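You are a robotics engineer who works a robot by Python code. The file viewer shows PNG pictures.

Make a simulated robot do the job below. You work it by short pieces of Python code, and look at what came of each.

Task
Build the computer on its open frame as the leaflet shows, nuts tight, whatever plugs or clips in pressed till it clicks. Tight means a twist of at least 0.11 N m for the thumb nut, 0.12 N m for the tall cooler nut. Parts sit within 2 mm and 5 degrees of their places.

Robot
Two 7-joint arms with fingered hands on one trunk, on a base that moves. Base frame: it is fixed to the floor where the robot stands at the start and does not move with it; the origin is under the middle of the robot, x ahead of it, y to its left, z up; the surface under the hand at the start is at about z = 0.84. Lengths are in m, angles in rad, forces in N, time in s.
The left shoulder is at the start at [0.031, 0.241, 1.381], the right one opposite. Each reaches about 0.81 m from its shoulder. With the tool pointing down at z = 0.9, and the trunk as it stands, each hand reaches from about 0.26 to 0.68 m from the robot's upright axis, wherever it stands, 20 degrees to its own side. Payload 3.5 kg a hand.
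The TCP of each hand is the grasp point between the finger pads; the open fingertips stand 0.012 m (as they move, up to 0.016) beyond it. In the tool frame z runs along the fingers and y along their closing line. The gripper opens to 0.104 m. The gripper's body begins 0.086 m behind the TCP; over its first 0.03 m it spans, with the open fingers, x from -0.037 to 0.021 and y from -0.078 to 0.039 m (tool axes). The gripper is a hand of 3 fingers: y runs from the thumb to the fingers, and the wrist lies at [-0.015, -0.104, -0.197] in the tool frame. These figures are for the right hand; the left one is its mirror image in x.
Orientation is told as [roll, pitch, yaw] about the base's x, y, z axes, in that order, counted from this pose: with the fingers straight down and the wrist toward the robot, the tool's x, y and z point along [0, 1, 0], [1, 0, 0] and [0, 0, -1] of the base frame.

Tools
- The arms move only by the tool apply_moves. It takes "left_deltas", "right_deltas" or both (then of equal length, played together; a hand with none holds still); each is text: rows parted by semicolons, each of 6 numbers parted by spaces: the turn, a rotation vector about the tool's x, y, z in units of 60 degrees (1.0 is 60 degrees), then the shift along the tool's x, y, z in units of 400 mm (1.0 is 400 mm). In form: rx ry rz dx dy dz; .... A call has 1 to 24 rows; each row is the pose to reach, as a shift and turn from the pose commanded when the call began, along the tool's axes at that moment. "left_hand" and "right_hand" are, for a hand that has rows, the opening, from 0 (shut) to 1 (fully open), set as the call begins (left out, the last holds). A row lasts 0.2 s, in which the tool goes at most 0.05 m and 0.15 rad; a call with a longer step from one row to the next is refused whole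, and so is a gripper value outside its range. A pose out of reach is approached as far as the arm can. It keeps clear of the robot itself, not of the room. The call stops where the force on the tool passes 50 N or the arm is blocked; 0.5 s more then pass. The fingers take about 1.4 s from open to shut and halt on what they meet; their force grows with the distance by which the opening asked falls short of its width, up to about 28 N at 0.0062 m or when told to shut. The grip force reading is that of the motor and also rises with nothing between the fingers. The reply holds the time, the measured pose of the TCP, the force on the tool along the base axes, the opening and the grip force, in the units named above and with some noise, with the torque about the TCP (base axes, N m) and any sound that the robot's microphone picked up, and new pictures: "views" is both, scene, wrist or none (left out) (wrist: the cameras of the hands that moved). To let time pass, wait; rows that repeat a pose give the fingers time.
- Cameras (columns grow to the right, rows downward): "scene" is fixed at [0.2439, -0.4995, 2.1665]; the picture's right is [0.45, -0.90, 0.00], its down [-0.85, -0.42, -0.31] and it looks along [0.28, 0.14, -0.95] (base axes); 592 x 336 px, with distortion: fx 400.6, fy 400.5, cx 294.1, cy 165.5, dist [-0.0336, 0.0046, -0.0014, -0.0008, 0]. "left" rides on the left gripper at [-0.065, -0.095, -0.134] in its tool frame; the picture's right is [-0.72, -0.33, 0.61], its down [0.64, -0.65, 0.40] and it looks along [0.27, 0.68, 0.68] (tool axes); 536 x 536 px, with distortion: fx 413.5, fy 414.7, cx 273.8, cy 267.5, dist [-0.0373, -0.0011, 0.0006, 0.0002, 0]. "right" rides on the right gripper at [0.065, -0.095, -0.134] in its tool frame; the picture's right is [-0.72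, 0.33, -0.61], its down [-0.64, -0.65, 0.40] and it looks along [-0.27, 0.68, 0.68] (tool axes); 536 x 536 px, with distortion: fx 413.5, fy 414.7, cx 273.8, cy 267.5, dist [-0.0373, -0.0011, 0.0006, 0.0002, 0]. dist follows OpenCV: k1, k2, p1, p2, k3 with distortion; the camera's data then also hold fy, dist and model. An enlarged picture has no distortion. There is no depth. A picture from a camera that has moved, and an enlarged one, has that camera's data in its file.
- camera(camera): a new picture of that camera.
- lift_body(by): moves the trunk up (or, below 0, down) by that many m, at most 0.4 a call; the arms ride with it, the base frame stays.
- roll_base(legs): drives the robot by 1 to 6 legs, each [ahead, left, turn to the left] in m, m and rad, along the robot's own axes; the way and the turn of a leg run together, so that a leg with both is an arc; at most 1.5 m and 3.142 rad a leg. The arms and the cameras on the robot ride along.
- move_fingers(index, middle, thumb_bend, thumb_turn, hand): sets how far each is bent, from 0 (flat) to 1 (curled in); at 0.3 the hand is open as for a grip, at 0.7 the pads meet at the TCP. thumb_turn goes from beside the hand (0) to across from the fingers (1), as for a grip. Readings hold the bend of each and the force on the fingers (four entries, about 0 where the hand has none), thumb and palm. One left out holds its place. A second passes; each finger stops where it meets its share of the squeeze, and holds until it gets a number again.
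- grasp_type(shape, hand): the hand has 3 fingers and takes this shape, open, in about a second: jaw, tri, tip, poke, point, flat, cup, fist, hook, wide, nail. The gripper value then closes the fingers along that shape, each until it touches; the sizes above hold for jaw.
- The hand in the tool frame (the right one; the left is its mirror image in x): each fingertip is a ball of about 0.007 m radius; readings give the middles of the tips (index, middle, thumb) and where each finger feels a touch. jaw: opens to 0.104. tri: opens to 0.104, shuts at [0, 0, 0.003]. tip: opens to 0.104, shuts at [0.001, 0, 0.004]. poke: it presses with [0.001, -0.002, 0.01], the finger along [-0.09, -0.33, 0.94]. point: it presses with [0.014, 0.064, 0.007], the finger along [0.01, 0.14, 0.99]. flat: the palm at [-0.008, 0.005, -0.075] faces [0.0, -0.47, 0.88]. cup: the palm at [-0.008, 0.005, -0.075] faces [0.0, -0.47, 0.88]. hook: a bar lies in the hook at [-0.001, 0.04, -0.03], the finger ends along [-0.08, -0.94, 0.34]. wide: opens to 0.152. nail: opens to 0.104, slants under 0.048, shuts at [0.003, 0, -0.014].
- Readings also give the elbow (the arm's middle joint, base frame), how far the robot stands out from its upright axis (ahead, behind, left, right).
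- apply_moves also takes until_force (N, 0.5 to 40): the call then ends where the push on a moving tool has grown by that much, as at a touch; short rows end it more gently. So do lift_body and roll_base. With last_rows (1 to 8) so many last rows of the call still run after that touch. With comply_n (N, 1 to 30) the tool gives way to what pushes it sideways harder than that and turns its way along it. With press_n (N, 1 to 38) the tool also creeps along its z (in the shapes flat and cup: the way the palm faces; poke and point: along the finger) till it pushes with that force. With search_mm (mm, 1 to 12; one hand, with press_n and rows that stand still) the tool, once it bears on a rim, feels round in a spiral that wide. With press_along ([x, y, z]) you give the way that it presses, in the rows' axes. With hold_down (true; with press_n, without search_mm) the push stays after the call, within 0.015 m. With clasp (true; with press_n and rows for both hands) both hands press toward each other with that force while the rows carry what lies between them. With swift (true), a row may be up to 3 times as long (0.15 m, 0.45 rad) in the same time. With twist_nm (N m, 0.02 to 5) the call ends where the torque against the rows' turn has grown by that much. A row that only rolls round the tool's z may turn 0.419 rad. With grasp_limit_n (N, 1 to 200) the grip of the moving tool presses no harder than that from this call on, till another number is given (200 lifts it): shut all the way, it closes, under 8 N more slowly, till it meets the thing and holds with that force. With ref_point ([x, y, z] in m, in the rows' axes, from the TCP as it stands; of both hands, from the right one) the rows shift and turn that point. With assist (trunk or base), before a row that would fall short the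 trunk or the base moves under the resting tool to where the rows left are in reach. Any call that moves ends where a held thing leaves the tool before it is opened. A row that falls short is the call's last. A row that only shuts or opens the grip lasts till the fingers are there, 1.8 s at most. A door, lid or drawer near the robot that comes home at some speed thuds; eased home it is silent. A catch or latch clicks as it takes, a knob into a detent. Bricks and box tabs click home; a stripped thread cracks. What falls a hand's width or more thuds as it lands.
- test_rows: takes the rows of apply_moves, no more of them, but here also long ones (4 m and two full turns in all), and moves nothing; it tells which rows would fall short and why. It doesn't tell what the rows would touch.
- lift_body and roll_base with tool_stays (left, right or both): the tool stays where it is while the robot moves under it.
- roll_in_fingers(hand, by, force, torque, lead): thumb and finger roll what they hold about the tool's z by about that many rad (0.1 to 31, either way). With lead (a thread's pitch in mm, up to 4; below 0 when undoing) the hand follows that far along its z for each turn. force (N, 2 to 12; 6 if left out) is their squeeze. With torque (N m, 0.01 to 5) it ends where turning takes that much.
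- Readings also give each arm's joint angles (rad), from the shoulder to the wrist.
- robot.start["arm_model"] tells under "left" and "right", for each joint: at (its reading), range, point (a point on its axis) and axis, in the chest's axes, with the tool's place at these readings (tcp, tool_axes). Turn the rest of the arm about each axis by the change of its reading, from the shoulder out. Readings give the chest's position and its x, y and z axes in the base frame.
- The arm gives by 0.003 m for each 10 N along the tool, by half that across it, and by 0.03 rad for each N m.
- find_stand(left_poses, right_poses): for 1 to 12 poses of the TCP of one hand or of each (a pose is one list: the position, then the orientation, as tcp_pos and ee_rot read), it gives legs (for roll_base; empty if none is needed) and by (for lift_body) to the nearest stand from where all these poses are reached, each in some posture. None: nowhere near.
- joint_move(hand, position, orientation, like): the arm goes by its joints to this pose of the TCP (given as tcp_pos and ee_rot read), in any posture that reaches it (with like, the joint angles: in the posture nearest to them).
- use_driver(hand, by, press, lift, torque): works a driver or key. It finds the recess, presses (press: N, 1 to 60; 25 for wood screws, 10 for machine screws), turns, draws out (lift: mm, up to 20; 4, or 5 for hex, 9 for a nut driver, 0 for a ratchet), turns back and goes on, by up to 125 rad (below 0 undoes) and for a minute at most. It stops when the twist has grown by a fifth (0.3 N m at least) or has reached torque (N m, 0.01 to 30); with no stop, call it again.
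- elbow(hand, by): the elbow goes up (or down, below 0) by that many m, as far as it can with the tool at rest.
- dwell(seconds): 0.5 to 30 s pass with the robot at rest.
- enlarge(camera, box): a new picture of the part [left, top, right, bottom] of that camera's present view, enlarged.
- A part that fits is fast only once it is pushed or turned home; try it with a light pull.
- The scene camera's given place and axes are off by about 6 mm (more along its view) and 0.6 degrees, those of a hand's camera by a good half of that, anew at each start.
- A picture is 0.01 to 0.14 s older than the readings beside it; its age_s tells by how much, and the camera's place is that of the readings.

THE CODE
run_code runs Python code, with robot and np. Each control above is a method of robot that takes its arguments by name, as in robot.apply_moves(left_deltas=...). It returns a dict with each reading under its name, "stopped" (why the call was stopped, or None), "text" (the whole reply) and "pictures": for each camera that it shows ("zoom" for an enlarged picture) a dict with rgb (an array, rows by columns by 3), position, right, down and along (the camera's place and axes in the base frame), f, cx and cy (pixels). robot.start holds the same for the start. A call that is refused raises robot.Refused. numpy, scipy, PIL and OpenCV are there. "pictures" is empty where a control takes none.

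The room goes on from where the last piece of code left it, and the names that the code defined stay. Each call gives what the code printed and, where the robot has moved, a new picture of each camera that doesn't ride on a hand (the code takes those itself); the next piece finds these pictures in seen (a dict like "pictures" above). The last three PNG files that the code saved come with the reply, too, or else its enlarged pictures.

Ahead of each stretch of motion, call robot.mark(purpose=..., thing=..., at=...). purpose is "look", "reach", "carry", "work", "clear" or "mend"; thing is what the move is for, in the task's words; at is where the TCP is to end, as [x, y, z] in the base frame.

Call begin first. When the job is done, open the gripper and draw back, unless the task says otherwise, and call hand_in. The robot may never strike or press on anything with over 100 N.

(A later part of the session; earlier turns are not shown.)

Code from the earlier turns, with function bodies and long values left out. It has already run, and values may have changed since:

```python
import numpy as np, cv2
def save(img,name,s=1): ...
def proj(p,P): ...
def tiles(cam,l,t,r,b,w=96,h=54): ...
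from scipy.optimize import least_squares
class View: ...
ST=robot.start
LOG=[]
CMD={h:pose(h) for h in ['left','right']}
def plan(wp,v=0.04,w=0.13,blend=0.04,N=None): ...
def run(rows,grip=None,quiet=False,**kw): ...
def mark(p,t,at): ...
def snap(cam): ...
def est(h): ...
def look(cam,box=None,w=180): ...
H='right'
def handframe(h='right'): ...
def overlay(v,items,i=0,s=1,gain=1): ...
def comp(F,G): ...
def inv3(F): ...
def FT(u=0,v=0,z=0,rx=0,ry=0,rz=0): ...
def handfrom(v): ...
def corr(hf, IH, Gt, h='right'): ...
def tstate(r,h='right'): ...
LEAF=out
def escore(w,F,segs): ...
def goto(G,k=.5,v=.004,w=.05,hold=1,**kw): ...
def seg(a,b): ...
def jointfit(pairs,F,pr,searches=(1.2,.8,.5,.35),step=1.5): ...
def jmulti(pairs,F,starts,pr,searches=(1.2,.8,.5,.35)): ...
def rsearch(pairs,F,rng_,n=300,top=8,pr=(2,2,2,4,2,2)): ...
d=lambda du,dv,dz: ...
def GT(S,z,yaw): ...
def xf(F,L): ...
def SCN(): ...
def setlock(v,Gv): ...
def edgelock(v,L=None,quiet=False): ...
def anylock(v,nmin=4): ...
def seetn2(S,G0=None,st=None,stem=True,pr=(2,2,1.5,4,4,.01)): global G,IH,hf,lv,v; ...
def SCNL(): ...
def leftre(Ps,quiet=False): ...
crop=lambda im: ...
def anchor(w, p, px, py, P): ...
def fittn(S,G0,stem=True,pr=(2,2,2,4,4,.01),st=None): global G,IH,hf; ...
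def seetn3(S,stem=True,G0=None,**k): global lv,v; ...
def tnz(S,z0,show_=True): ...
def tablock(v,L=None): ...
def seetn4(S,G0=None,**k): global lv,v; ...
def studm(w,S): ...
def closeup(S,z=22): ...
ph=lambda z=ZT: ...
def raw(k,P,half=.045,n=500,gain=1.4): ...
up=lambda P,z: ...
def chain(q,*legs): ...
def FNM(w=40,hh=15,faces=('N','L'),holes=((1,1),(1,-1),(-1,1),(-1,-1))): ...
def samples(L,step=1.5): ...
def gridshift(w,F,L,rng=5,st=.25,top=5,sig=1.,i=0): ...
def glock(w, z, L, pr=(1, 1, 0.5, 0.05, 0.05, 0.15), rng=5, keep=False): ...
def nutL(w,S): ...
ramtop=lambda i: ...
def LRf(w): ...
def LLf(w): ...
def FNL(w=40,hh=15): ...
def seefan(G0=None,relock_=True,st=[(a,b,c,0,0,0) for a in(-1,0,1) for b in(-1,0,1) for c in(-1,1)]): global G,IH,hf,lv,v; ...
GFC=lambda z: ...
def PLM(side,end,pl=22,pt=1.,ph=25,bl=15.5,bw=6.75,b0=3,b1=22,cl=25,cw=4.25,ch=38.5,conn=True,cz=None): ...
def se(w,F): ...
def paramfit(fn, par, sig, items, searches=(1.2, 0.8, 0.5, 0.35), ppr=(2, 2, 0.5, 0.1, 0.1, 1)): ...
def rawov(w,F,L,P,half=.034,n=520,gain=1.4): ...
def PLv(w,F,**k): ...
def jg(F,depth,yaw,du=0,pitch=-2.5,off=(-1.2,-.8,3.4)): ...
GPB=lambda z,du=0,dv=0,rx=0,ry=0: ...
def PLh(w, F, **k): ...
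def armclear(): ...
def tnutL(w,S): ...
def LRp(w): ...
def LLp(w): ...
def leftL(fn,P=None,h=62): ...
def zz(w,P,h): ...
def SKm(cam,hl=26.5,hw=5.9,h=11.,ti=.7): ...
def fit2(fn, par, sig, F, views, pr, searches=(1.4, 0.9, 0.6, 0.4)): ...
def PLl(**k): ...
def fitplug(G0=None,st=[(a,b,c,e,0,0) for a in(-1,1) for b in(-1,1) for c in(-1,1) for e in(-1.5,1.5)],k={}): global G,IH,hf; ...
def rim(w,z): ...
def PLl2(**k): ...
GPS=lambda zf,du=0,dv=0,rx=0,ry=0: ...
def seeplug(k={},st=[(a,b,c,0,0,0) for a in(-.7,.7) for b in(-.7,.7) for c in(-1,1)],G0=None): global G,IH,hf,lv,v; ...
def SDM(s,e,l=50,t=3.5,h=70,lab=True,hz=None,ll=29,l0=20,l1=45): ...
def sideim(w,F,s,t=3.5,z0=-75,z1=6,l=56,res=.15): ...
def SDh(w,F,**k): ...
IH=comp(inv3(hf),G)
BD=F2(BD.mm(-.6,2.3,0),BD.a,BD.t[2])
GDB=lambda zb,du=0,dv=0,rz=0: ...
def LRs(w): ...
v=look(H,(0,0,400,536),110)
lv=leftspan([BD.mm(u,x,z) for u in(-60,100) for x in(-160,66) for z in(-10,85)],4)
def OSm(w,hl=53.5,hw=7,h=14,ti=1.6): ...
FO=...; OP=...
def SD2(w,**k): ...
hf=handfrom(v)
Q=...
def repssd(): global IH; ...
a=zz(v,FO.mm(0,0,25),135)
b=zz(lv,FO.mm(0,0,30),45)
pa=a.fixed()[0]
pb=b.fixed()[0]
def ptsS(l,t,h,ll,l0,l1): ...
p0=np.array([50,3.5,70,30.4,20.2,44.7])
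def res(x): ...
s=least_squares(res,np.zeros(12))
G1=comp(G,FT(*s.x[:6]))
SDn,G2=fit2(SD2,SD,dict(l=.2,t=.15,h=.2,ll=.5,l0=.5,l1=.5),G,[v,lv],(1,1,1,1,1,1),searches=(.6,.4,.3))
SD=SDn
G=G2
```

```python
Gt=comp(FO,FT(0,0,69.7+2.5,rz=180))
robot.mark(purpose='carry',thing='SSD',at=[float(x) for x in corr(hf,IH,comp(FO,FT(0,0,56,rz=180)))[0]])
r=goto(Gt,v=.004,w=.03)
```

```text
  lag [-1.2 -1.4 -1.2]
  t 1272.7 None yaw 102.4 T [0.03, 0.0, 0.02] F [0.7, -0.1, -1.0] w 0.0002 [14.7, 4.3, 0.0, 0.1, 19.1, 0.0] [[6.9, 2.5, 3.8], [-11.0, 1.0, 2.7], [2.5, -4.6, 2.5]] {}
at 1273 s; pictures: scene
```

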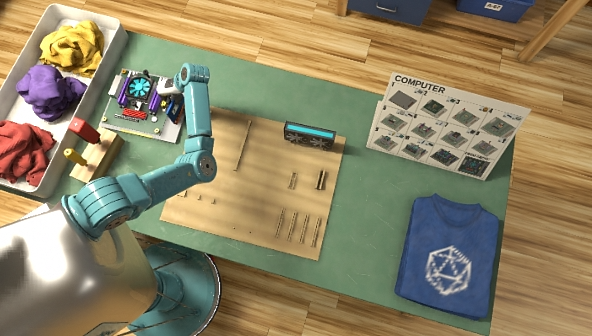

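```python
def slotlock(w,pr=(1,1,.7,.05,.05,.15),F=None,L=None):
    F=F or FO;L=L or OSm(w,**OP)
    Gv=jointfit([(w,L)],F,pr,(1.2,.8,.5,.35));print(' slotlock',w.cam,comp(inv3(F),Gv))
    return setlock(w,comp(comp(Gv,inv3(F)),BD))
def seessd(pr=(1.5,1.5,1.5,1,1,1),fn=None):
    global v,lv,G,hf
    fn=fn or SD2
    hf=handframe();G=comp(hf,IH);d0=v.d.copy();l0=lv.d.copy()
    v=look('right',(0,100,400,536));v.d=d0
    w=View('left',snap('left'));uv=proj(w.fixed()[0],np.array([FO.mm(x,y,z) for x in(-56,56) for y in(-8,8) for z in(-14,80)]));l,t=uv.min(0)-8;r_,b_=uv.max(0)+8
    lv=View('left',tiles('left',l,t,r_,b_,w=60,h=60));lv.d=l0
    slotlock(v);slotlock(lv)
    G=jmulti([(v,fn(v)),(lv,fn(lv))],G,[(0,0,0),(0,1,0),(0,-1,0),(1,0,0),(-1,0,0),(0,0,1),(0,0,-1)],pr)
    repssd()
seessd()
```

```text
slotlock right F3 t=[ 0.64 -0.73 -0.27] rpy=[-0.03  0.02 -0.16]
 slotlock left F3 t=[ 0.35 -0.52 -0.7 ] rpy=[-0.01  0.01 -0.04]
  scores [214, 214, 188, 181, 178, 172, 168]
 in slot F3 t=[-1.02  0.4  69.23] rpy=[  1.71  -0.48 178.75] foot ends [[-1.63, -0.56, 0.43], [-1.65, -2.75, -0.4]] 
 IH F3 t=[ 0.47  0.44 10.67] rpy=[ 5.11  0.35 89.68]
at 1273 s; pictures: a.png
```

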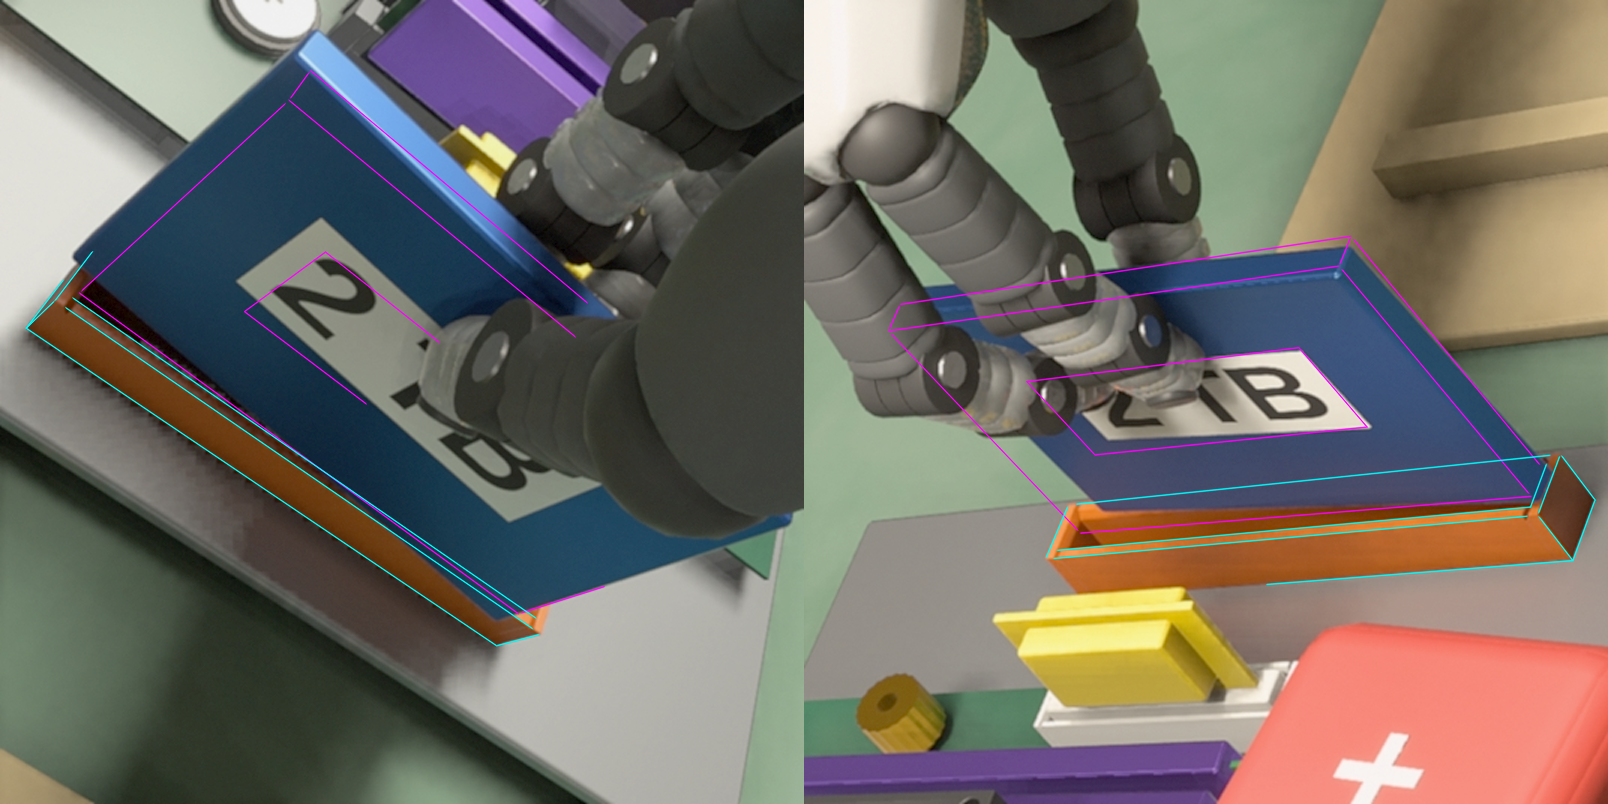

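```python
def fitpts(P,F,s=1.5):
    def res(x):
        Fx=comp(F,FT(*x));return np.concatenate([proj(p,Fx.mm(*X))-((np.array(uv)+.5)/s-.5) for p,X,uv in P])
    r_=least_squares(res,np.zeros(6));print('  pts res',np.round(r_.fun,1));return comp(F,FT(*r_.x))
a=zz(v,FO.mm(0,0,25),135);b=zz(lv,FO.mm(0,0,30),45);pa=a.fixed()[0];pb=b.fixed()[0]
l,t,h,ll,l0,l1=[SD[k] for k in ['l','t','h','ll','l0','l1']]
P=[(pa,(l,t,0),(298,55)),(pa,(l,-t,0),(316,31)),(pa,(l,t,-h),(76,258)),(pa,(-l,t,-h),(497,620)),(pa,(ll,t,-l0),(321,218)),(pa,(ll,t,-l1),(236,282)),(pa,(-ll,t,-l1),(510,521)),
 (pb,(l,-t,0),(1337-804,274)),(pb,(l,t,0),(1349-804,247)),(pb,(-l,-t,-h),(1098-804,508)),(pb,(ll,-t,-l0),(1303-804,352)),(pb,(ll,-t,-l1),(1371-804,429)),(pb,(-ll,-t,-l1),(1108-804,440))]
G=fitpts(P,G);print(comp(inv3(FO),G))
G=jointfit([(v,SD2(v)),(lv,SD2(lv))],G,(1,1,1,1,1,1),(.6,.4,.3));repssd()
print({k:ST[k] for k in ST if 'right' in k and ('tip' in k or 'bend' in k or 'finger' in k)} if isinstance(ST,dict) else ST)
```

```text
pts res [-2.   0.1  1.6 -0.8  0.2  0.5  1.   1.   1.1  0.4  1.9 -0.1 -1.2 -0.4 -0.1  1.7  1.2 -0.8  0.6  1.8 -0.7 -1.1  1.1 -0.7  0.6 -0.7]
F3 t=[-3.92  1.26 71.03] rpy=[  2.87  -0.98 174.42]
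 in slot F3 t=[-3.96  1.22 70.88] rpy=[  2.79  -1.33 174.16] foot ends [[-5.62, 3.12, 2.89], [-6.16, -7.04, 0.57]] 
 IH F3 t=[ 1.34  3.41 12.23] rpy=[ 6.11 -0.23 85.06]
{'right_finger_force': 20.2, 'right_bend': [0.69, 0.7, 0.68, 1.0], 'right_finger forces': [14.7, 4.3, 0.0, 0.1, 19.1, 0.0], 'right_fingertips': [[0.0072, 0.0075, 0.005], [-0.0106, 0.0054, 0.002], [0.0038, -0.0089, 0.0028]]}
at 1273 s; pictures: a.png
```

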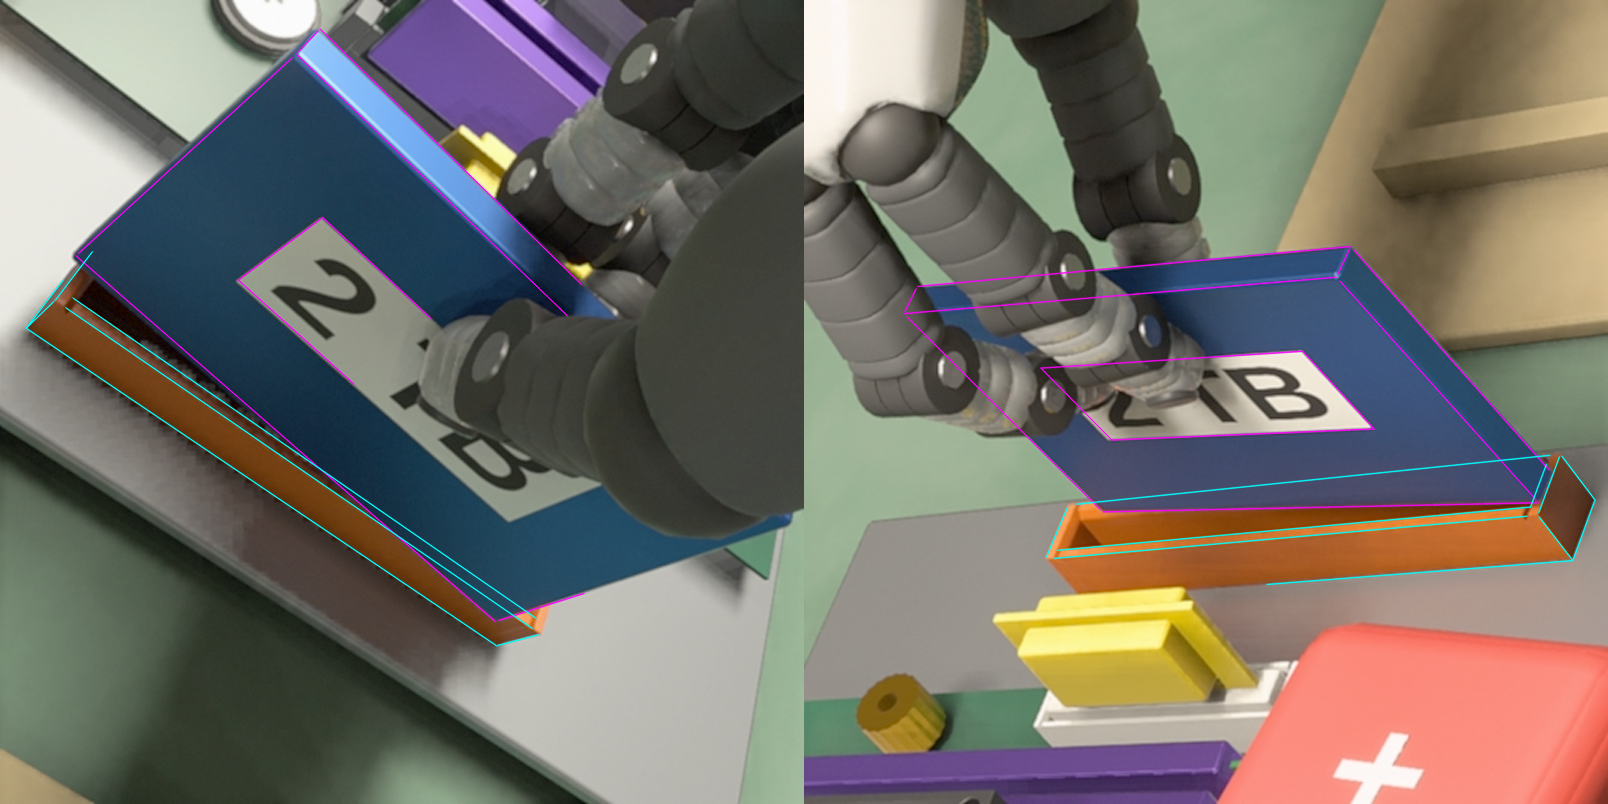

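```python
for x in LOG[-12:]:
    print(x['time'],x['right_tcp_pos'],x['right_wrist_force'],x['right_gripper_width'],x['right_bend'],x['right_finger forces'],(np.array(x['right_fingertips'])*1e3).round(1).tolist())
```

```text
1248.7 [0.6374, 0.1939, 0.909] [0.4, -0.8, -1.0] 0.0096 [0.68, 0.67, 0.66, 1.0] [10.7, 5.2, 0.0, 0.1, 16.0, 0.0] [[5.6, 10.4, 4.3], [-10.5, 10.9, 4.7], [-0.1, -12.2, 3.2]]
1250.5 [0.6364, 0.1939, 0.902] [-0.2, -0.1, -0.6] 0.0101 [0.68, 0.68, 0.66, 1.0] [10.5, 5.6, 0.0, 0.1, 16.1, 0.0] [[5.6, 10.4, 4.3], [-11.5, 11.5, 2.9], [1.8, -12.6, 2.8]]
1252.8 [0.6369, 0.195, 0.8992] [1.9, -0.2, 2.1] 0.0101 [0.68, 0.68, 0.66, 1.0] [11.3, 5.0, 0.1, 0.1, 16.5, 0.1] [[5.6, 10.4, 4.3], [-11.5, 11.5, 2.9], [1.8, -12.6, 2.8]]
1254.3 [0.6353, 0.1945, 0.8945] [-2.1, -1.7, 19.3] 0.0104 [0.68, 0.68, 0.66, 1.0] [13.3, 6.7, 0.0, 0.1, 19.3, 0.1] [[6.4, 11.5, 3.8], [-11.5, 11.5, 2.9], [-0.3, -12.3, 3.0]]
1257.3 [0.6357, 0.183, 0.9191] [0.0, -0.6, -0.1] 0.0166 [0.63, 0.64, 0.63, 1.0] [0.0, 0.1, 0.0, 0.0, 0.0, 0.0] [[6.3, 14.7, 4.2], [-10.9, 15.0, 3.8], [0.5, -16.8, 2.9]]
1261.3 [0.6338, -0.4162, 0.9281] [0.1, -0.9, -0.2] 0.0255 [0.6, 0.6, 0.6, 1.0] [0.0, 0.0, 0.0, 0.0, 0.1, 0.0] [[5.8, 20.0, 3.9], [-10.9, 20.3, 3.4], [0.1, -21.5, 3.3]]
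1262.7 [0.6317, -0.415, 0.9018] [0.5, 0.8, 0.1] 0.0204 [0.62, 0.62, 0.62, 1.0] [0.1, 0.0, 0.0, 0.0, 0.1, 0.0] [[6.1, 18.4, 4.1], [-11.2, 17.8, 3.5], [-0.4, -18.8, 2.9]]
1264.4 [0.6302, -0.4151, 0.9029] [-2.2, -0.9, -0.3] 0.0009 [0.7, 0.71, 0.68, 1.0] [16.8, 4.4, 0.1, 0.0, 20.7, 0.1] [[13.0, 3.9, 3.7], [-11.9, 5.8, 2.8], [1.6, -10.5, 2.9]]
1265.6 [0.6273, -0.4107, 0.9375] [-0.1, -0.5, 0.0] 0.0002 [0.7, 0.7, 0.68, 1.0] [12.8, 6.2, 0.0, 0.1, 19.0, 0.0] [[6.5, 5.2, 4.1], [-11.7, 7.7, 3.8], [-0.9, -9.8, 2.8]]
1270.9 [0.6402, 0.1409, 0.9492] [-0.4, -0.5, -0.6] 0.0006 [0.7, 0.7, 0.68, 1.0] [13.6, 5.5, 0.0, 0.0, 19.2, 0.0] [[7.0, 4.5, 3.5], [-10.6, 5.4, 2.0], [-0.3, -10.4, 3.2]]
1271.5 [0.6394, 0.1439, 0.9348] [-0.7, 0.1, 0.0] 0.0005 [0.7, 0.7, 0.68, 1.0] [13.6, 5.3, 0.0, 0.0, 18.9, 0.0] [[8.4, 4.7, 3.8], [-10.6, 5.4, 2.0], [0.8, -10.0, 2.9]]
1272.7 [0.6392, 0.1464, 0.9251] [0.7, -0.1, -1.0] 0.0002 [0.69, 0.7, 0.68, 1.0] [14.7, 4.3, 0.0, 0.1, 19.1, 0.0] [[7.2, 7.5, 5.0], [-10.6, 5.4, 2.0], [3.8, -8.9, 2.8]]
at 1273 s; pictures: none, as the robot has not moved
```

```python
IH0=IH
r=goto(comp(FO,FT(0,0,69.7+3.5,rz=180)),v=.003,w=.04,hold=2,grasp_limit_n=12)
print(r['right_fingertips'],r['right_bend'])
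def seessd(pr=(2,2,2,3,2,4),fn=None,rs=(2,2,1.5,3,1.5,5)):
    global v,lv,G,hf
    fn=fn or SD2
    hf=handframe();G=comp(hf,IH);d0=v.d.copy();l0=lv.d.copy()
    v=look('right',(0,100,400,536));v.d=d0
    w=View('left',snap('left'));uv=proj(w.fixed()[0],np.array([FO.mm(x,y,z) for x in(-56,56) for y in(-8,8) for z in(-14,80)]));l,t=uv.min(0)-8;r_,b_=uv.max(0)+8
    lv=View('left',tiles('left',l,t,r_,b_,w=60,h=60));lv.d=l0
    slotlock(v);slotlock(lv)
    G=rsearch([(v,fn(v)),(lv,fn(lv))],G,rs,n=120,top=6,pr=pr)
    repssd()
seessd()
```

```text
lag [-2.1 -1.9 -2.3]
  t 1274.0 None yaw 108.3 T [-0.01, 0.01, 0.0] F [-0.7, -0.1, 0.0] w 0.0026 [8.7, 3.6, 0.0, 0.0, 12.3, 0.0] [[4.4, 1.4, 3.0], [-11.0, 2.0, 4.4], [0.8, -6.8, 2.1]] {}
[[0.0051, 0.005, 0.0036], [-0.0116, 0.0073, 0.0038], [0.0008, -0.0109, 0.0027]] [0.7, 0.7, 0.68, 1.0]
 slotlock right F3 t=[-0.52 -0.16 -0.88] rpy=[-0.03  0.01 -0.  ]
 slotlock left F3 t=[ 0.18 -0.32 -0.25] rpy=[-0.01 -0.01 -0.01]
  search [498, 488, 486, 482, 468, 369] 81s
 in slot F3 t=[ 2.57 -2.48 73.07] rpy=[  -2.29   -1.44 -173.09] foot ends [[0.88, -5.95, 5.15], [0.13, 6.07, 2.63]] 
 IH F3 t=[ 0.07  0.47 12.27] rpy=[ 3.61 -2.71 91.83]
at 1274 s; pictures: scene, a.png
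```

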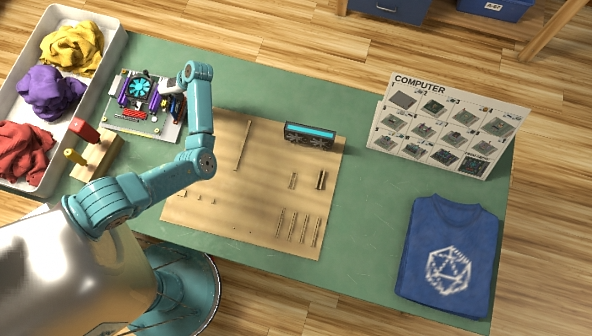

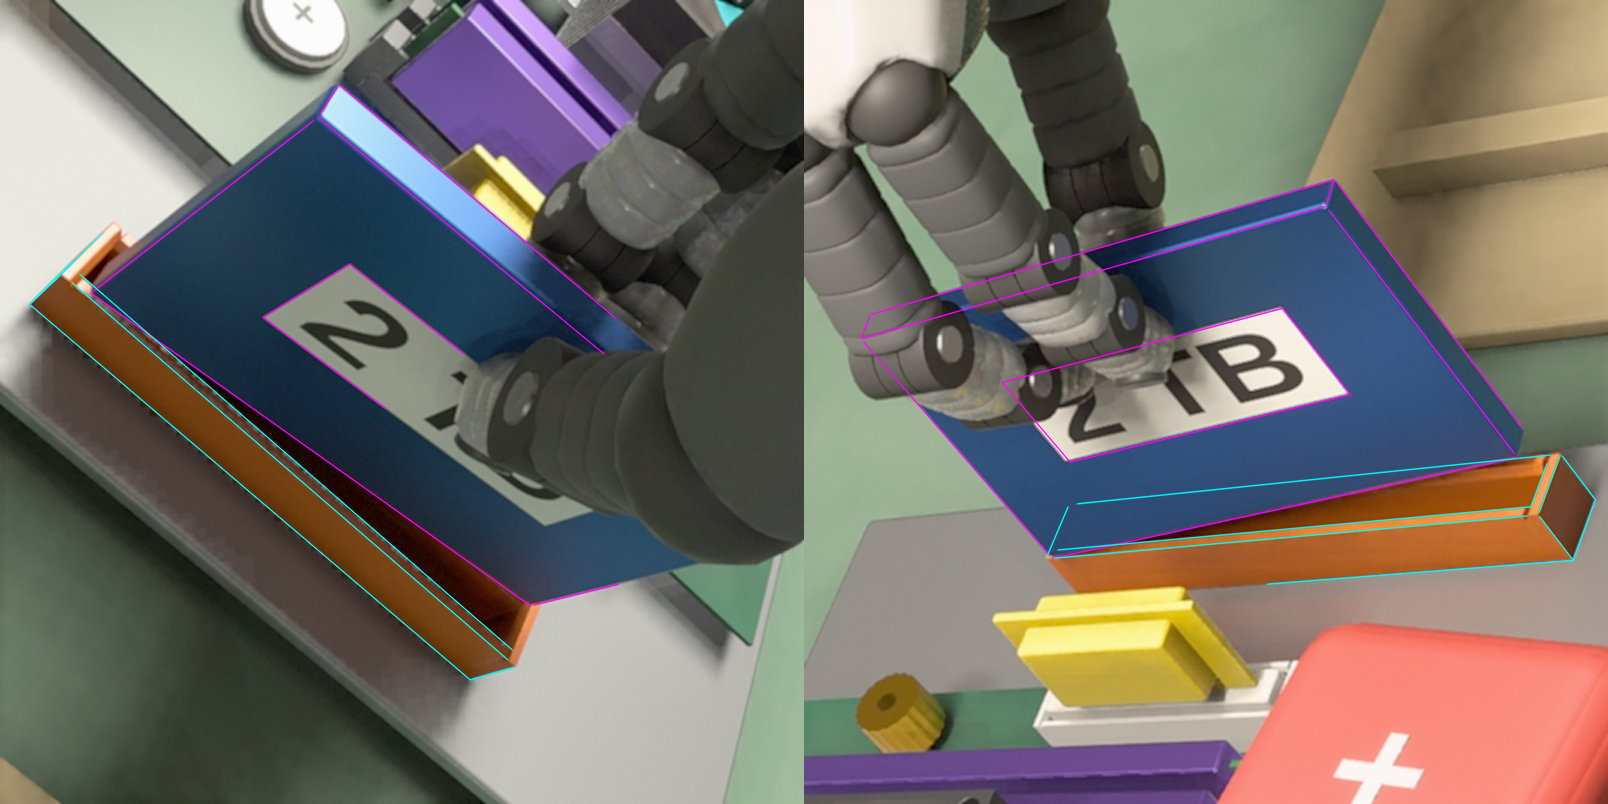

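```python
r=goto(comp(FO,FT(0,0,69.7+2.3,rz=180)),k=.3,v=.003,w=.04,hold=2)
print(r['right_fingertips'],r['right_bend'])
def seessd(pr=(2,2,2,3,2,4),fn=None,rs=(1.5,1.5,1.5,2,1.5,3),n=30):
    global v,lv,G,hf
    fn=fn or SD2
    hf=handframe();G=comp(hf,IH);d0=v.d.copy();l0=lv.d.copy()
    v=look('right',(0,100,400,536));v.d=d0
    w=View('left',snap('left'));uv=proj(w.fixed()[0],np.array([FO.mm(x,y,z) for x in(-56,56) for y in(-8,8) for z in(-14,80)]));l,t=uv.min(0)-8;r_,b_=uv.max(0)+8
    lv=View('left',tiles('left',l,t,r_,b_,w=60,h=60));lv.d=l0
    slotlock(v);slotlock(lv)
    G=rsearch([(v,fn(v)),(lv,fn(lv))],G,rs,n=n,top=4,pr=pr)
    repssd()
seessd()
```

```text
lag [-0.8 -2.6 -1.4]
  t 1275.5 None yaw 101.5 T [-0.02, 0.01, 0.04] F [0.9, 0.1, -1.3] w 0.0021 [7.7, 4.0, 0.0, 0.0, 11.8, 0.0] [[6.8, 0.2, 3.6], [-11.5, 2.3, 3.3], [0.4, -6.2, 2.6]] {}
[[0.007, 0.0057, 0.0039], [-0.0116, 0.0073, 0.0038], [0.0003, -0.0114, 0.0036]] [0.7, 0.7, 0.67, 1.0]
 slotlock right F3 t=[-0.11  0.28 -0.17] rpy=[-0.    0.01 -0.13]
 slotlock left F3 t=[ 0.07 -0.02 -0.15] rpy=[-0.01 -0.02  0.11]
  search [439, 436, 436, 435] 24s
 in slot F3 t=[-1.43  1.1  72.92] rpy=[   0.67    0.04 -176.47] foot ends [[-1.24, -2.78, 3.64], [-1.43, 3.38, 3.72]] 
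 IH F3 t=[ 0.21  1.6  13.08] rpy=[ 4.23 -2.66 95.32]
at 1276 s; pictures: scene, a.png
```

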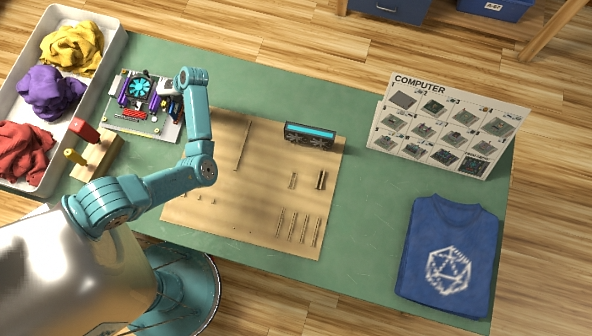

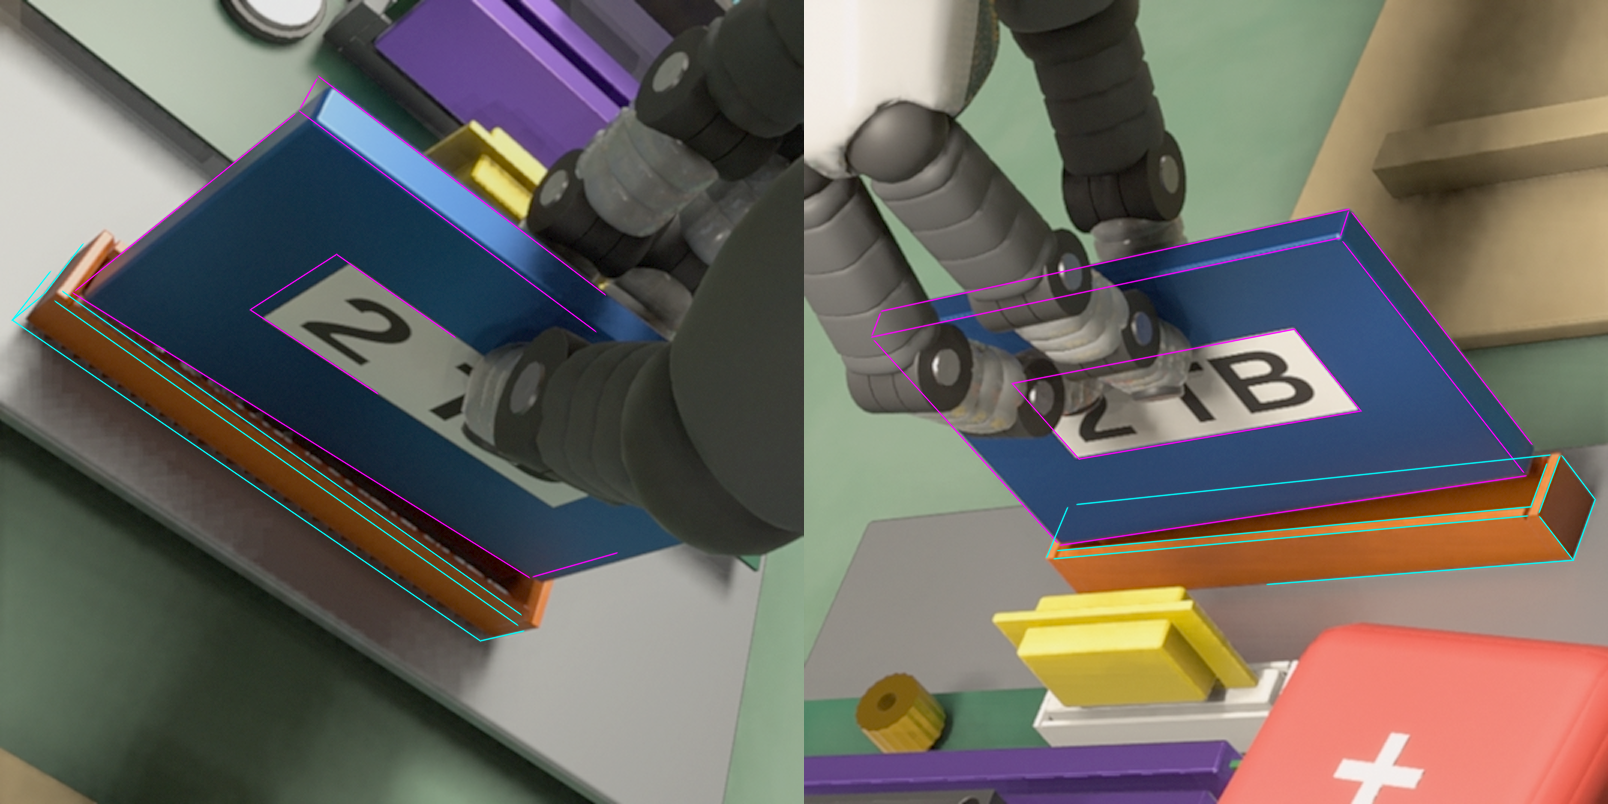

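```python
def slotlock(w,pr=(1,1,.7,.05,.05,.15),F=None,L=None,g=2):
    F=F or FO;L=L or OSm(w,**OP);R_=[]
    S_=[(x,y,0) for x in(-g,0,g) for y in(-g,0,g)] if w.cam=='right' else [(0,0,0)]
    for s in S_:
        Gv=jointfit([(w,L)],comp(F,FT(*s)),pr,(1.4,.8,.5,.35),step=2.5);R_.append((escore(w,Gv,L),Gv))
    R_.sort(key=lambda a:-a[0]);Gv=R_[0][1];print(' slotlock',w.cam,comp(inv3(F),Gv),[round(a[0]) for a in R_])
    return setlock(w,comp(comp(Gv,inv3(F)),BD))
slotlock(v)
G=rsearch([(v,SD2(v)),(lv,SD2(lv))],G,(1.5,1.5,1.5,2,1.5,2),n=30,top=4,pr=(2,2,2,3,2,4));repssd()
```

```text
slotlock right F3 t=[1.4  1.16 1.05] rpy=[-0.02 -0.01  0.18] [195, 176, 169, 126, 126, 124, 118, 110, 91]
  search [502, 502, 500, 500] 20s
 in slot F3 t=[-0.46  0.09 72.02] rpy=[   0.79    0.03 -176.52] foot ends [[-0.27, -3.9, 2.75], [-0.45, 2.18, 2.81]] 
 IH F3 t=[-0.83  0.63 12.2 ] rpy=[ 4.36 -2.67 95.27]
at 1276 s; pictures: a.png
```

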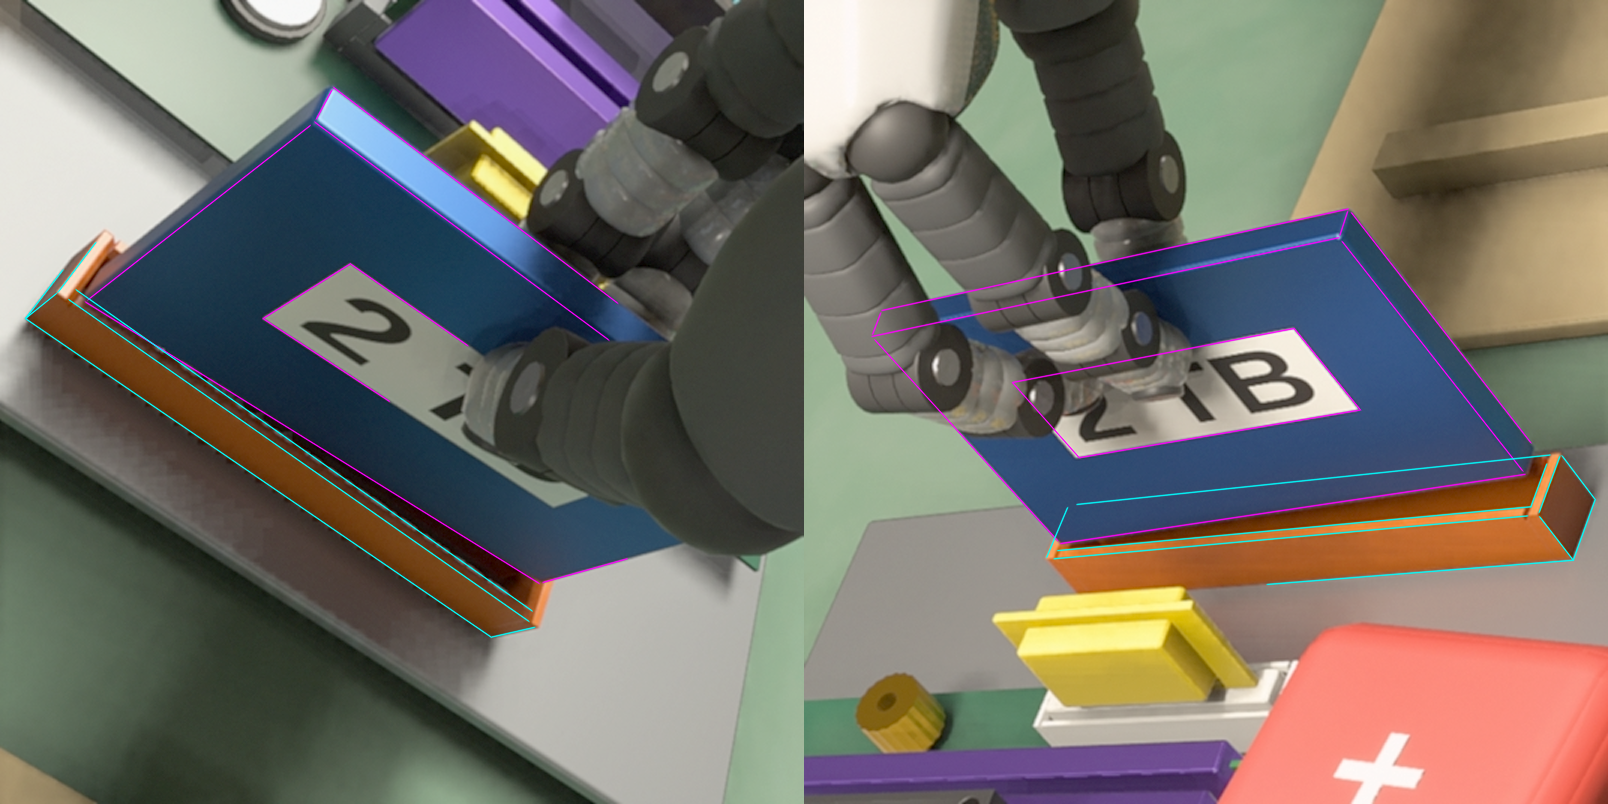

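```python
e=est(H)[0]-CMD[H][0];print(np.round(e*1e3,1))
t1=corr(hf,IH,comp(FO,FT(0,0,69.7+1.5,rz=180)));t2=corr(hf,IH,comp(FO,FT(0,0,69.7-5,rz=180)))
rows=plan({H:[t1]},v=.003,w=.025)[H];rows+=[t1]
rows+=[(t1[0]+(t2[0]-t1[0])*s,t1[1]) for s in np.linspace(0,1,6)[1:]]
r=run({H:rows},quiet=True,until_force=3.5);tstate(r);print(r['right_fingertips'])
seessd()
```

```text
[-1.4 -0.8 -0.8]
  t 1278.1 stopped in row 10 (right hand): the force on the tool changed by as much as was asked; the commanded pose now lies on the row's line, as far along as the tool got yaw 98.1 T [0.02, 0.0, -0.02] F [-1.6, 0.2, 1.2] w 0.002 [7.9, 4.4, 0.0, 0.0, 12.2, 0.0] [[6.7, 1.0, 3.3], [-10.8, 3.0, 3.8], [0.2, -5.8, 2.6]] {}
[[0.007, 0.0057, 0.0039], [-0.0116, 0.0073, 0.0038], [0.0003, -0.0114, 0.0036]]
 slotlock right F3 t=[-0.99  0.11 -0.57] rpy=[-0.01 -0.    0.11] [220, 217, 191, 164, 133, 130, 120, 120, 119]
 slotlock left F3 t=[-0.03  0.    0.15] rpy=[-0.01 -0.02 -0.04] [224]
  search [536, 535, 534, 533] 19s
 in slot F3 t=[-0.02  0.23 67.55] rpy=[   0.12    0.6  -179.68] foot ends [[0.72, -0.19, -2.22], [0.71, 0.36, -1.17]] 
 IH F3 t=[-0.93  0.86 12.88] rpy=[ 4.31 -2.56 95.59]
at 1278 s; pictures: scene, a.png
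```

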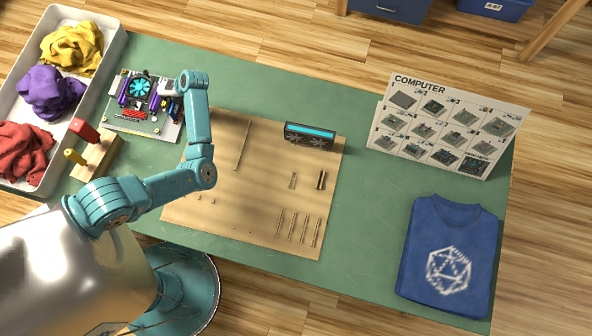

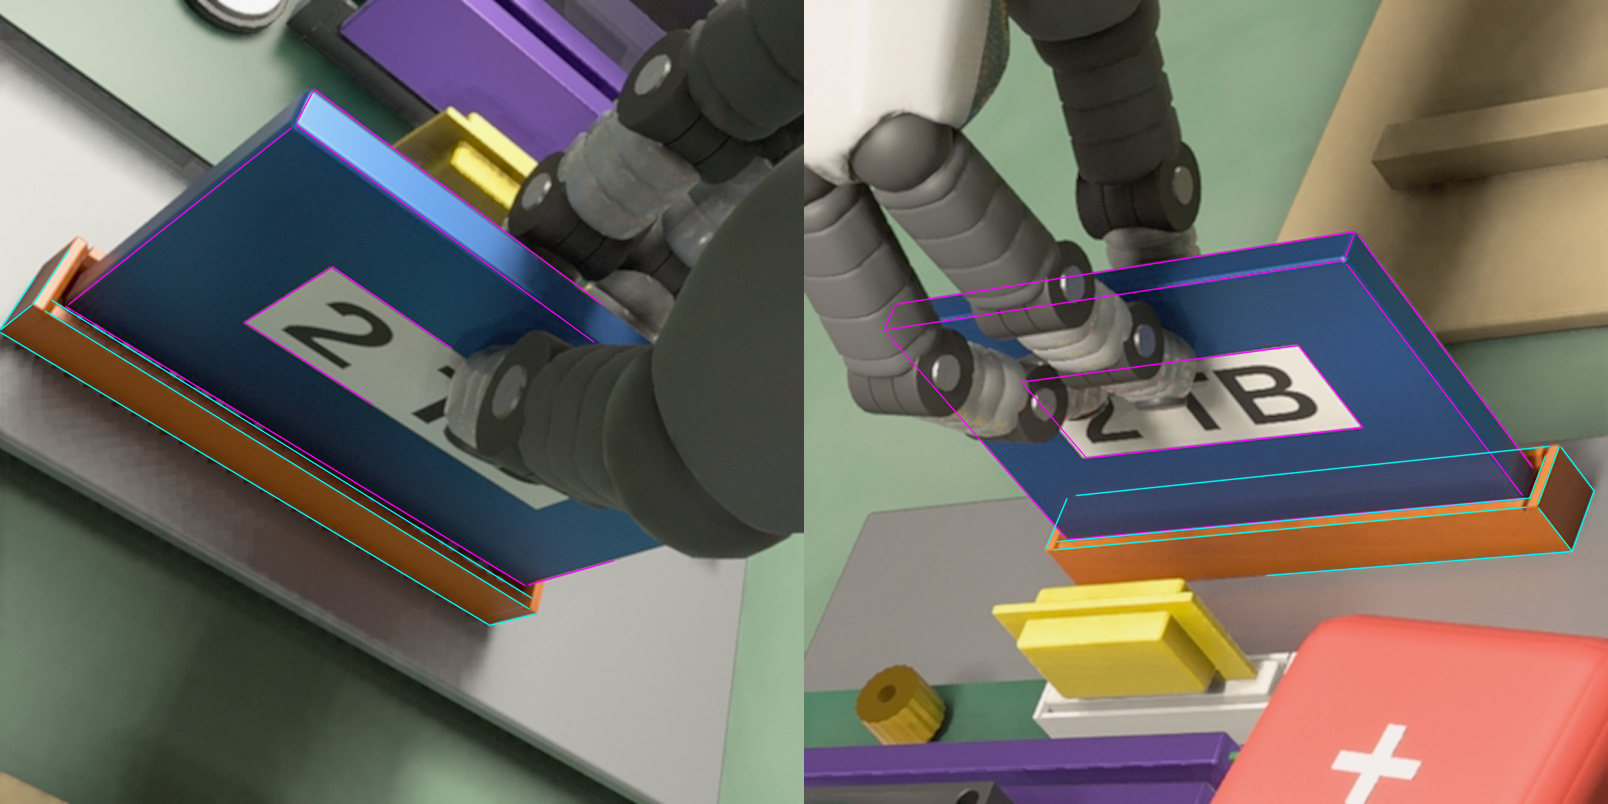

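```python
t1=corr(hf,IH,comp(FO,FT(-0.3,0,69.7-3,rz=180)));t2=corr(hf,IH,comp(FO,FT(-0.3,0,69.7-16,rz=180)))
mark('work','SSD',t2[0])
rows=[t1]+[(t1[0]+(t2[0]-t1[0])*s,t1[1]) for s in np.linspace(0,1,8)[1:]]
r=run({H:rows},quiet=True,until_force=9);tstate(r);print(r['right_fingertips'])
def SD3(w,**k): return SD2(w,hz=54,**k)
seessd(fn=SD3)
```

```text
t 1280.0 None yaw 98.0 T [-0.04, 0.02, 0.0] F [-1.9, -0.6, 4.8] w 0.001 [8.5, 3.9, 0.0, 0.0, 12.7, 0.0] [[5.9, -0.2, 4.0], [-11.8, 2.5, 2.8], [0.4, -5.9, 3.1]] {}
[[0.0064, 0.0034, 0.0045], [-0.0116, 0.0073, 0.0038], [-0.0013, -0.0106, 0.003]]
 slotlock right F3 t=[-0.46 -0.32  0.1 ] rpy=[-0.   -0.   -0.04] [219, 205, 187, 178, 168, 163, 134, 122, 119]
 slotlock left F3 t=[ 0.4  -1.26  0.3 ] rpy=[ 0.01 -0.01 -0.05] [234]
  search [361, 358, 356, 355] 15s
 in slot F3 t=[ 0.63 -0.28 55.73] rpy=[  -0.13   -0.07 -179.53] foot ends [[0.54, -0.52, -13.46], [0.54, 0.29, -13.58]] 
 IH F3 t=[-1.49  0.39 13.1 ] rpy=[ 4.58 -2.35 95.82]
at 1280 s; pictures: scene, a.png
```

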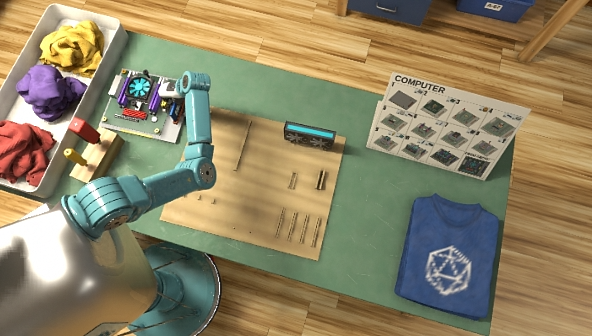

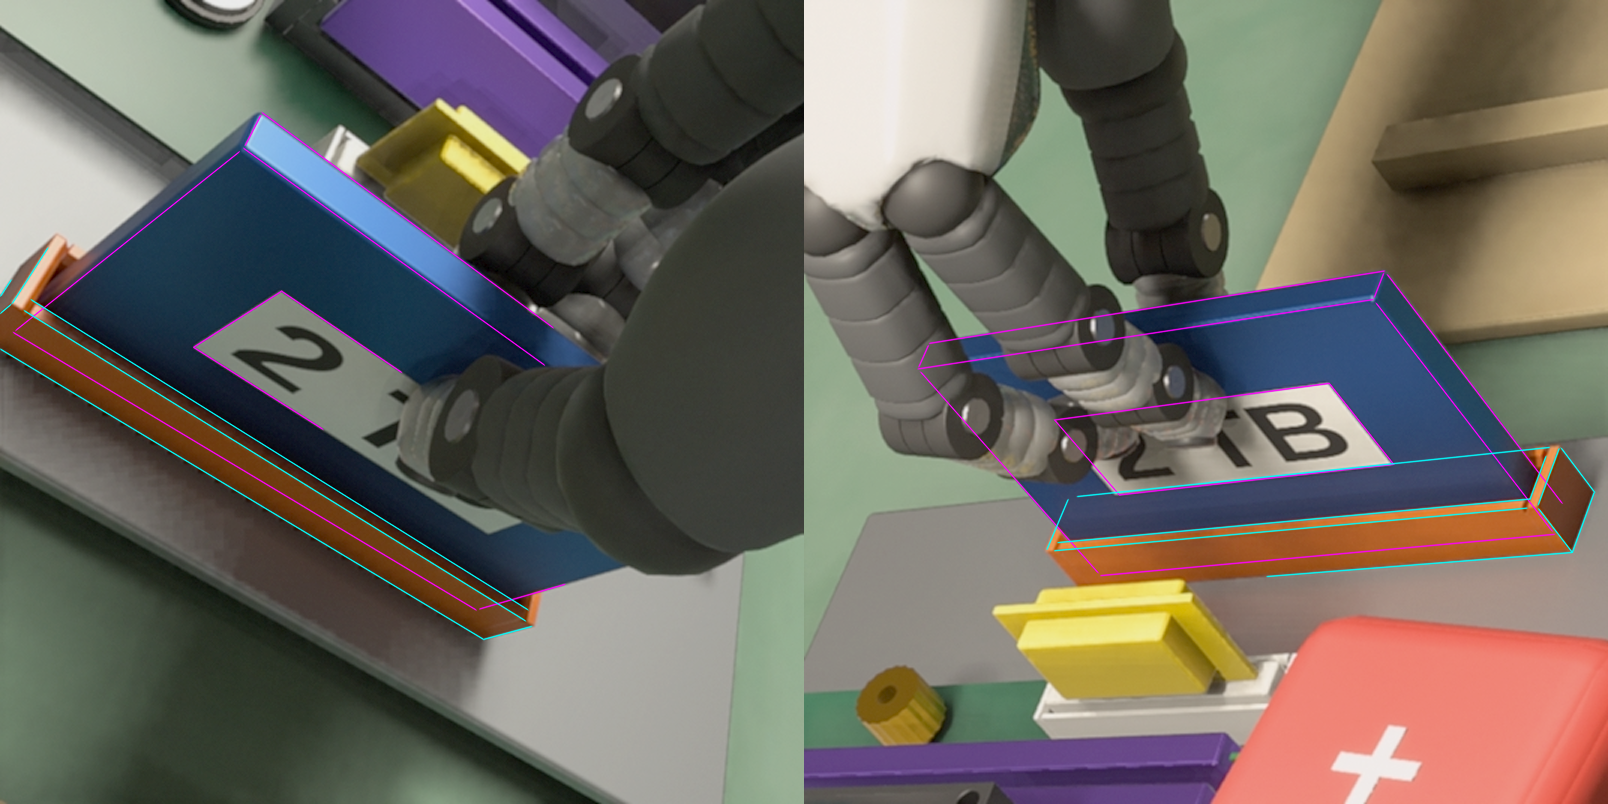

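```python
print([ (x['time'],[l for l in x['text'].split('\n') if 'hear' in l or 'sound' in l]) for x in LOG[-25:] if any('hear' in l or 'sound' in l for l in x['text'].split('\n'))])
print(LEAF.shape); save(cv2.resize(LEAF,None,fx=1500/LEAF.shape[1],fy=1500/LEAF.shape[1],interpolation=cv2.INTER_CUBIC),'a.png')
```

```text
[(1254.3, ['heard: snap'])]
(900, 1500, 3)
at 1280 s; pictures: a.png
```

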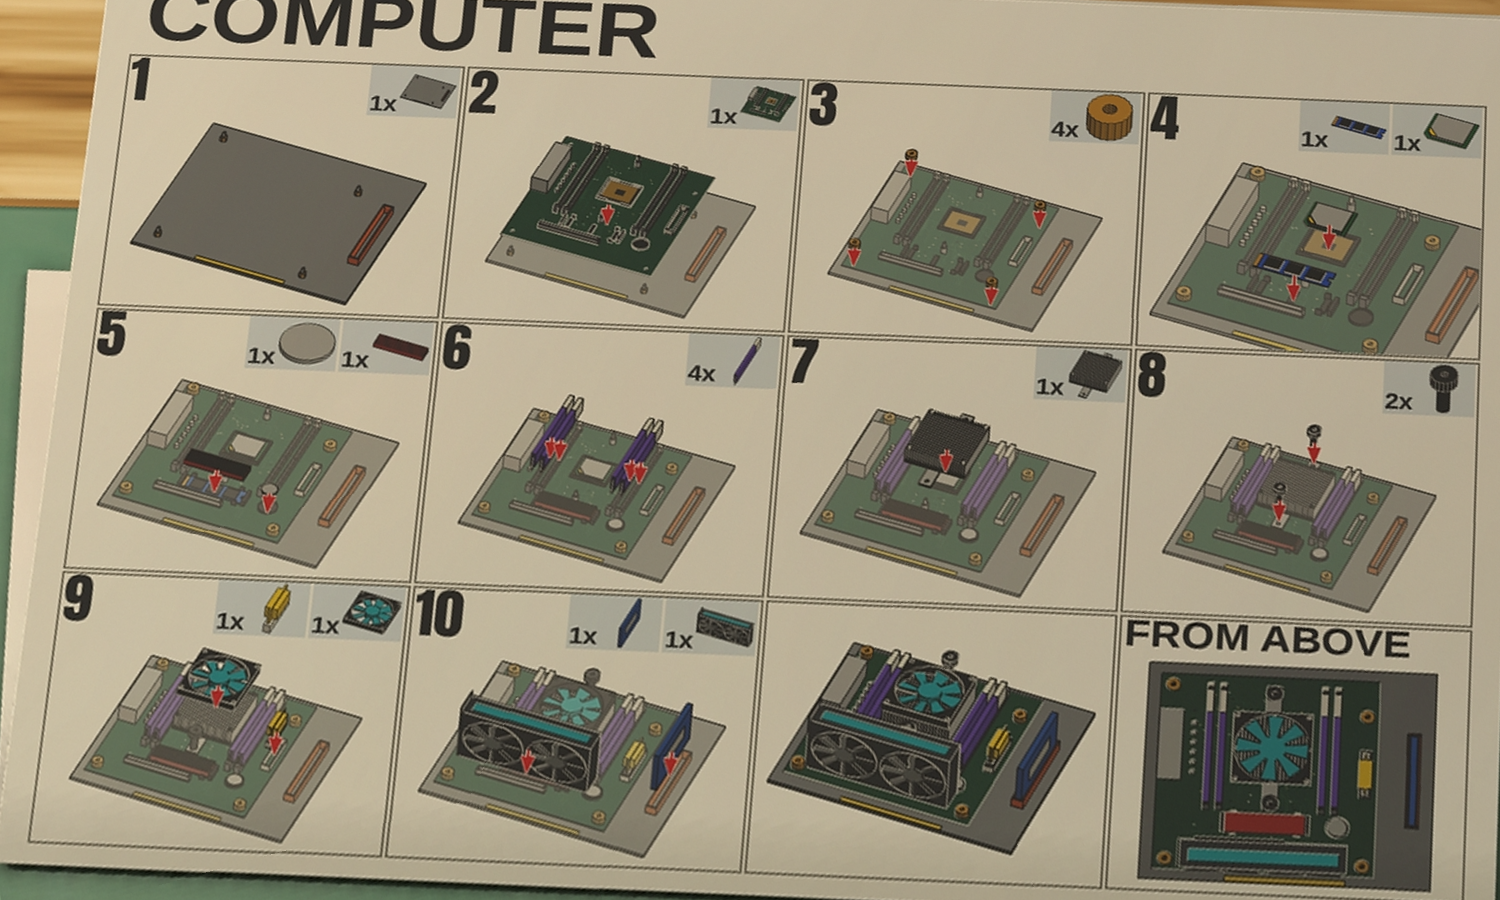

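```python
x0,R0_=CMD[H];Gb=G
rows=[(x0+d(-.3*s,0,-8*s),R0_) for s in np.linspace(0,1,9)[1:]]
print(d(0,0,-8))
r=run({H:rows},quiet=True,until_force=13);tstate(r);print(r['right_fingertips'])
def repssd(fn=None):
    global IH
    fn=fn or SD3
    IH=comp(inv3(hf),G);X=comp(inv3(FO),G);print(' in slot',X,'foot ends',[np.round(X.mm(-e*50,0,-SD['h'])*1e3-[e*50,0,0],2).tolist() for e in(-1,1)],'\n IH',IH)
    a=zz(v,FO.mm(0,0,25),135);b=zz(lv,FO.mm(0,0,30),45)
    save(np.hstack([overlay(a,[(G,fn(v)),(FO,OSm(v,**OP))],gain=1.5,s=1.5),overlay(b,[(G,fn(lv)),(FO,OSm(lv,**OP))],gain=1.5,s=1.5)]),'a.png')
seessd(fn=SD3,n=20)
```

```text
[ 0.     0.    -0.008]
  t 1281.8 None yaw 97.8 T [-0.05, 0.0, -0.03] F [0.7, -1.8, 12.5] w 0.002 [8.9, 4.5, 0.1, 0.0, 15.0, 0.0] [[7.1, -0.5, 3.3], [-11.3, 2.3, 3.1], [-0.7, -6.4, 3.3]] {}
[[0.0073, 0.0045, 0.0041], [-0.0116, 0.0073, 0.0038], [-0.0013, -0.0106, 0.003]]
 slotlock right F3 t=[ 0.6  -0.39  0.33] rpy=[-0.01 -0.   -0.03] [225, 225, 210, 170, 165, 153, 138, 133, 126]
 slotlock left F3 t=[0.03 0.08 0.04] rpy=[-0.01 -0.01  0.  ] [240]
  search [356, 289, 288, 287] 14s
 in slot F3 t=[ 0.68  0.55 55.79] rpy=[   0.55   -0.06 -179.61] foot ends [[0.61, -0.45, -13.4], [0.61, 0.23, -13.52]] 
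 IH F3 t=[ 0.13  1.27 16.55] rpy=[ 5.3  -2.7  95.83]
at 1282 s; pictures: scene, a.png
```

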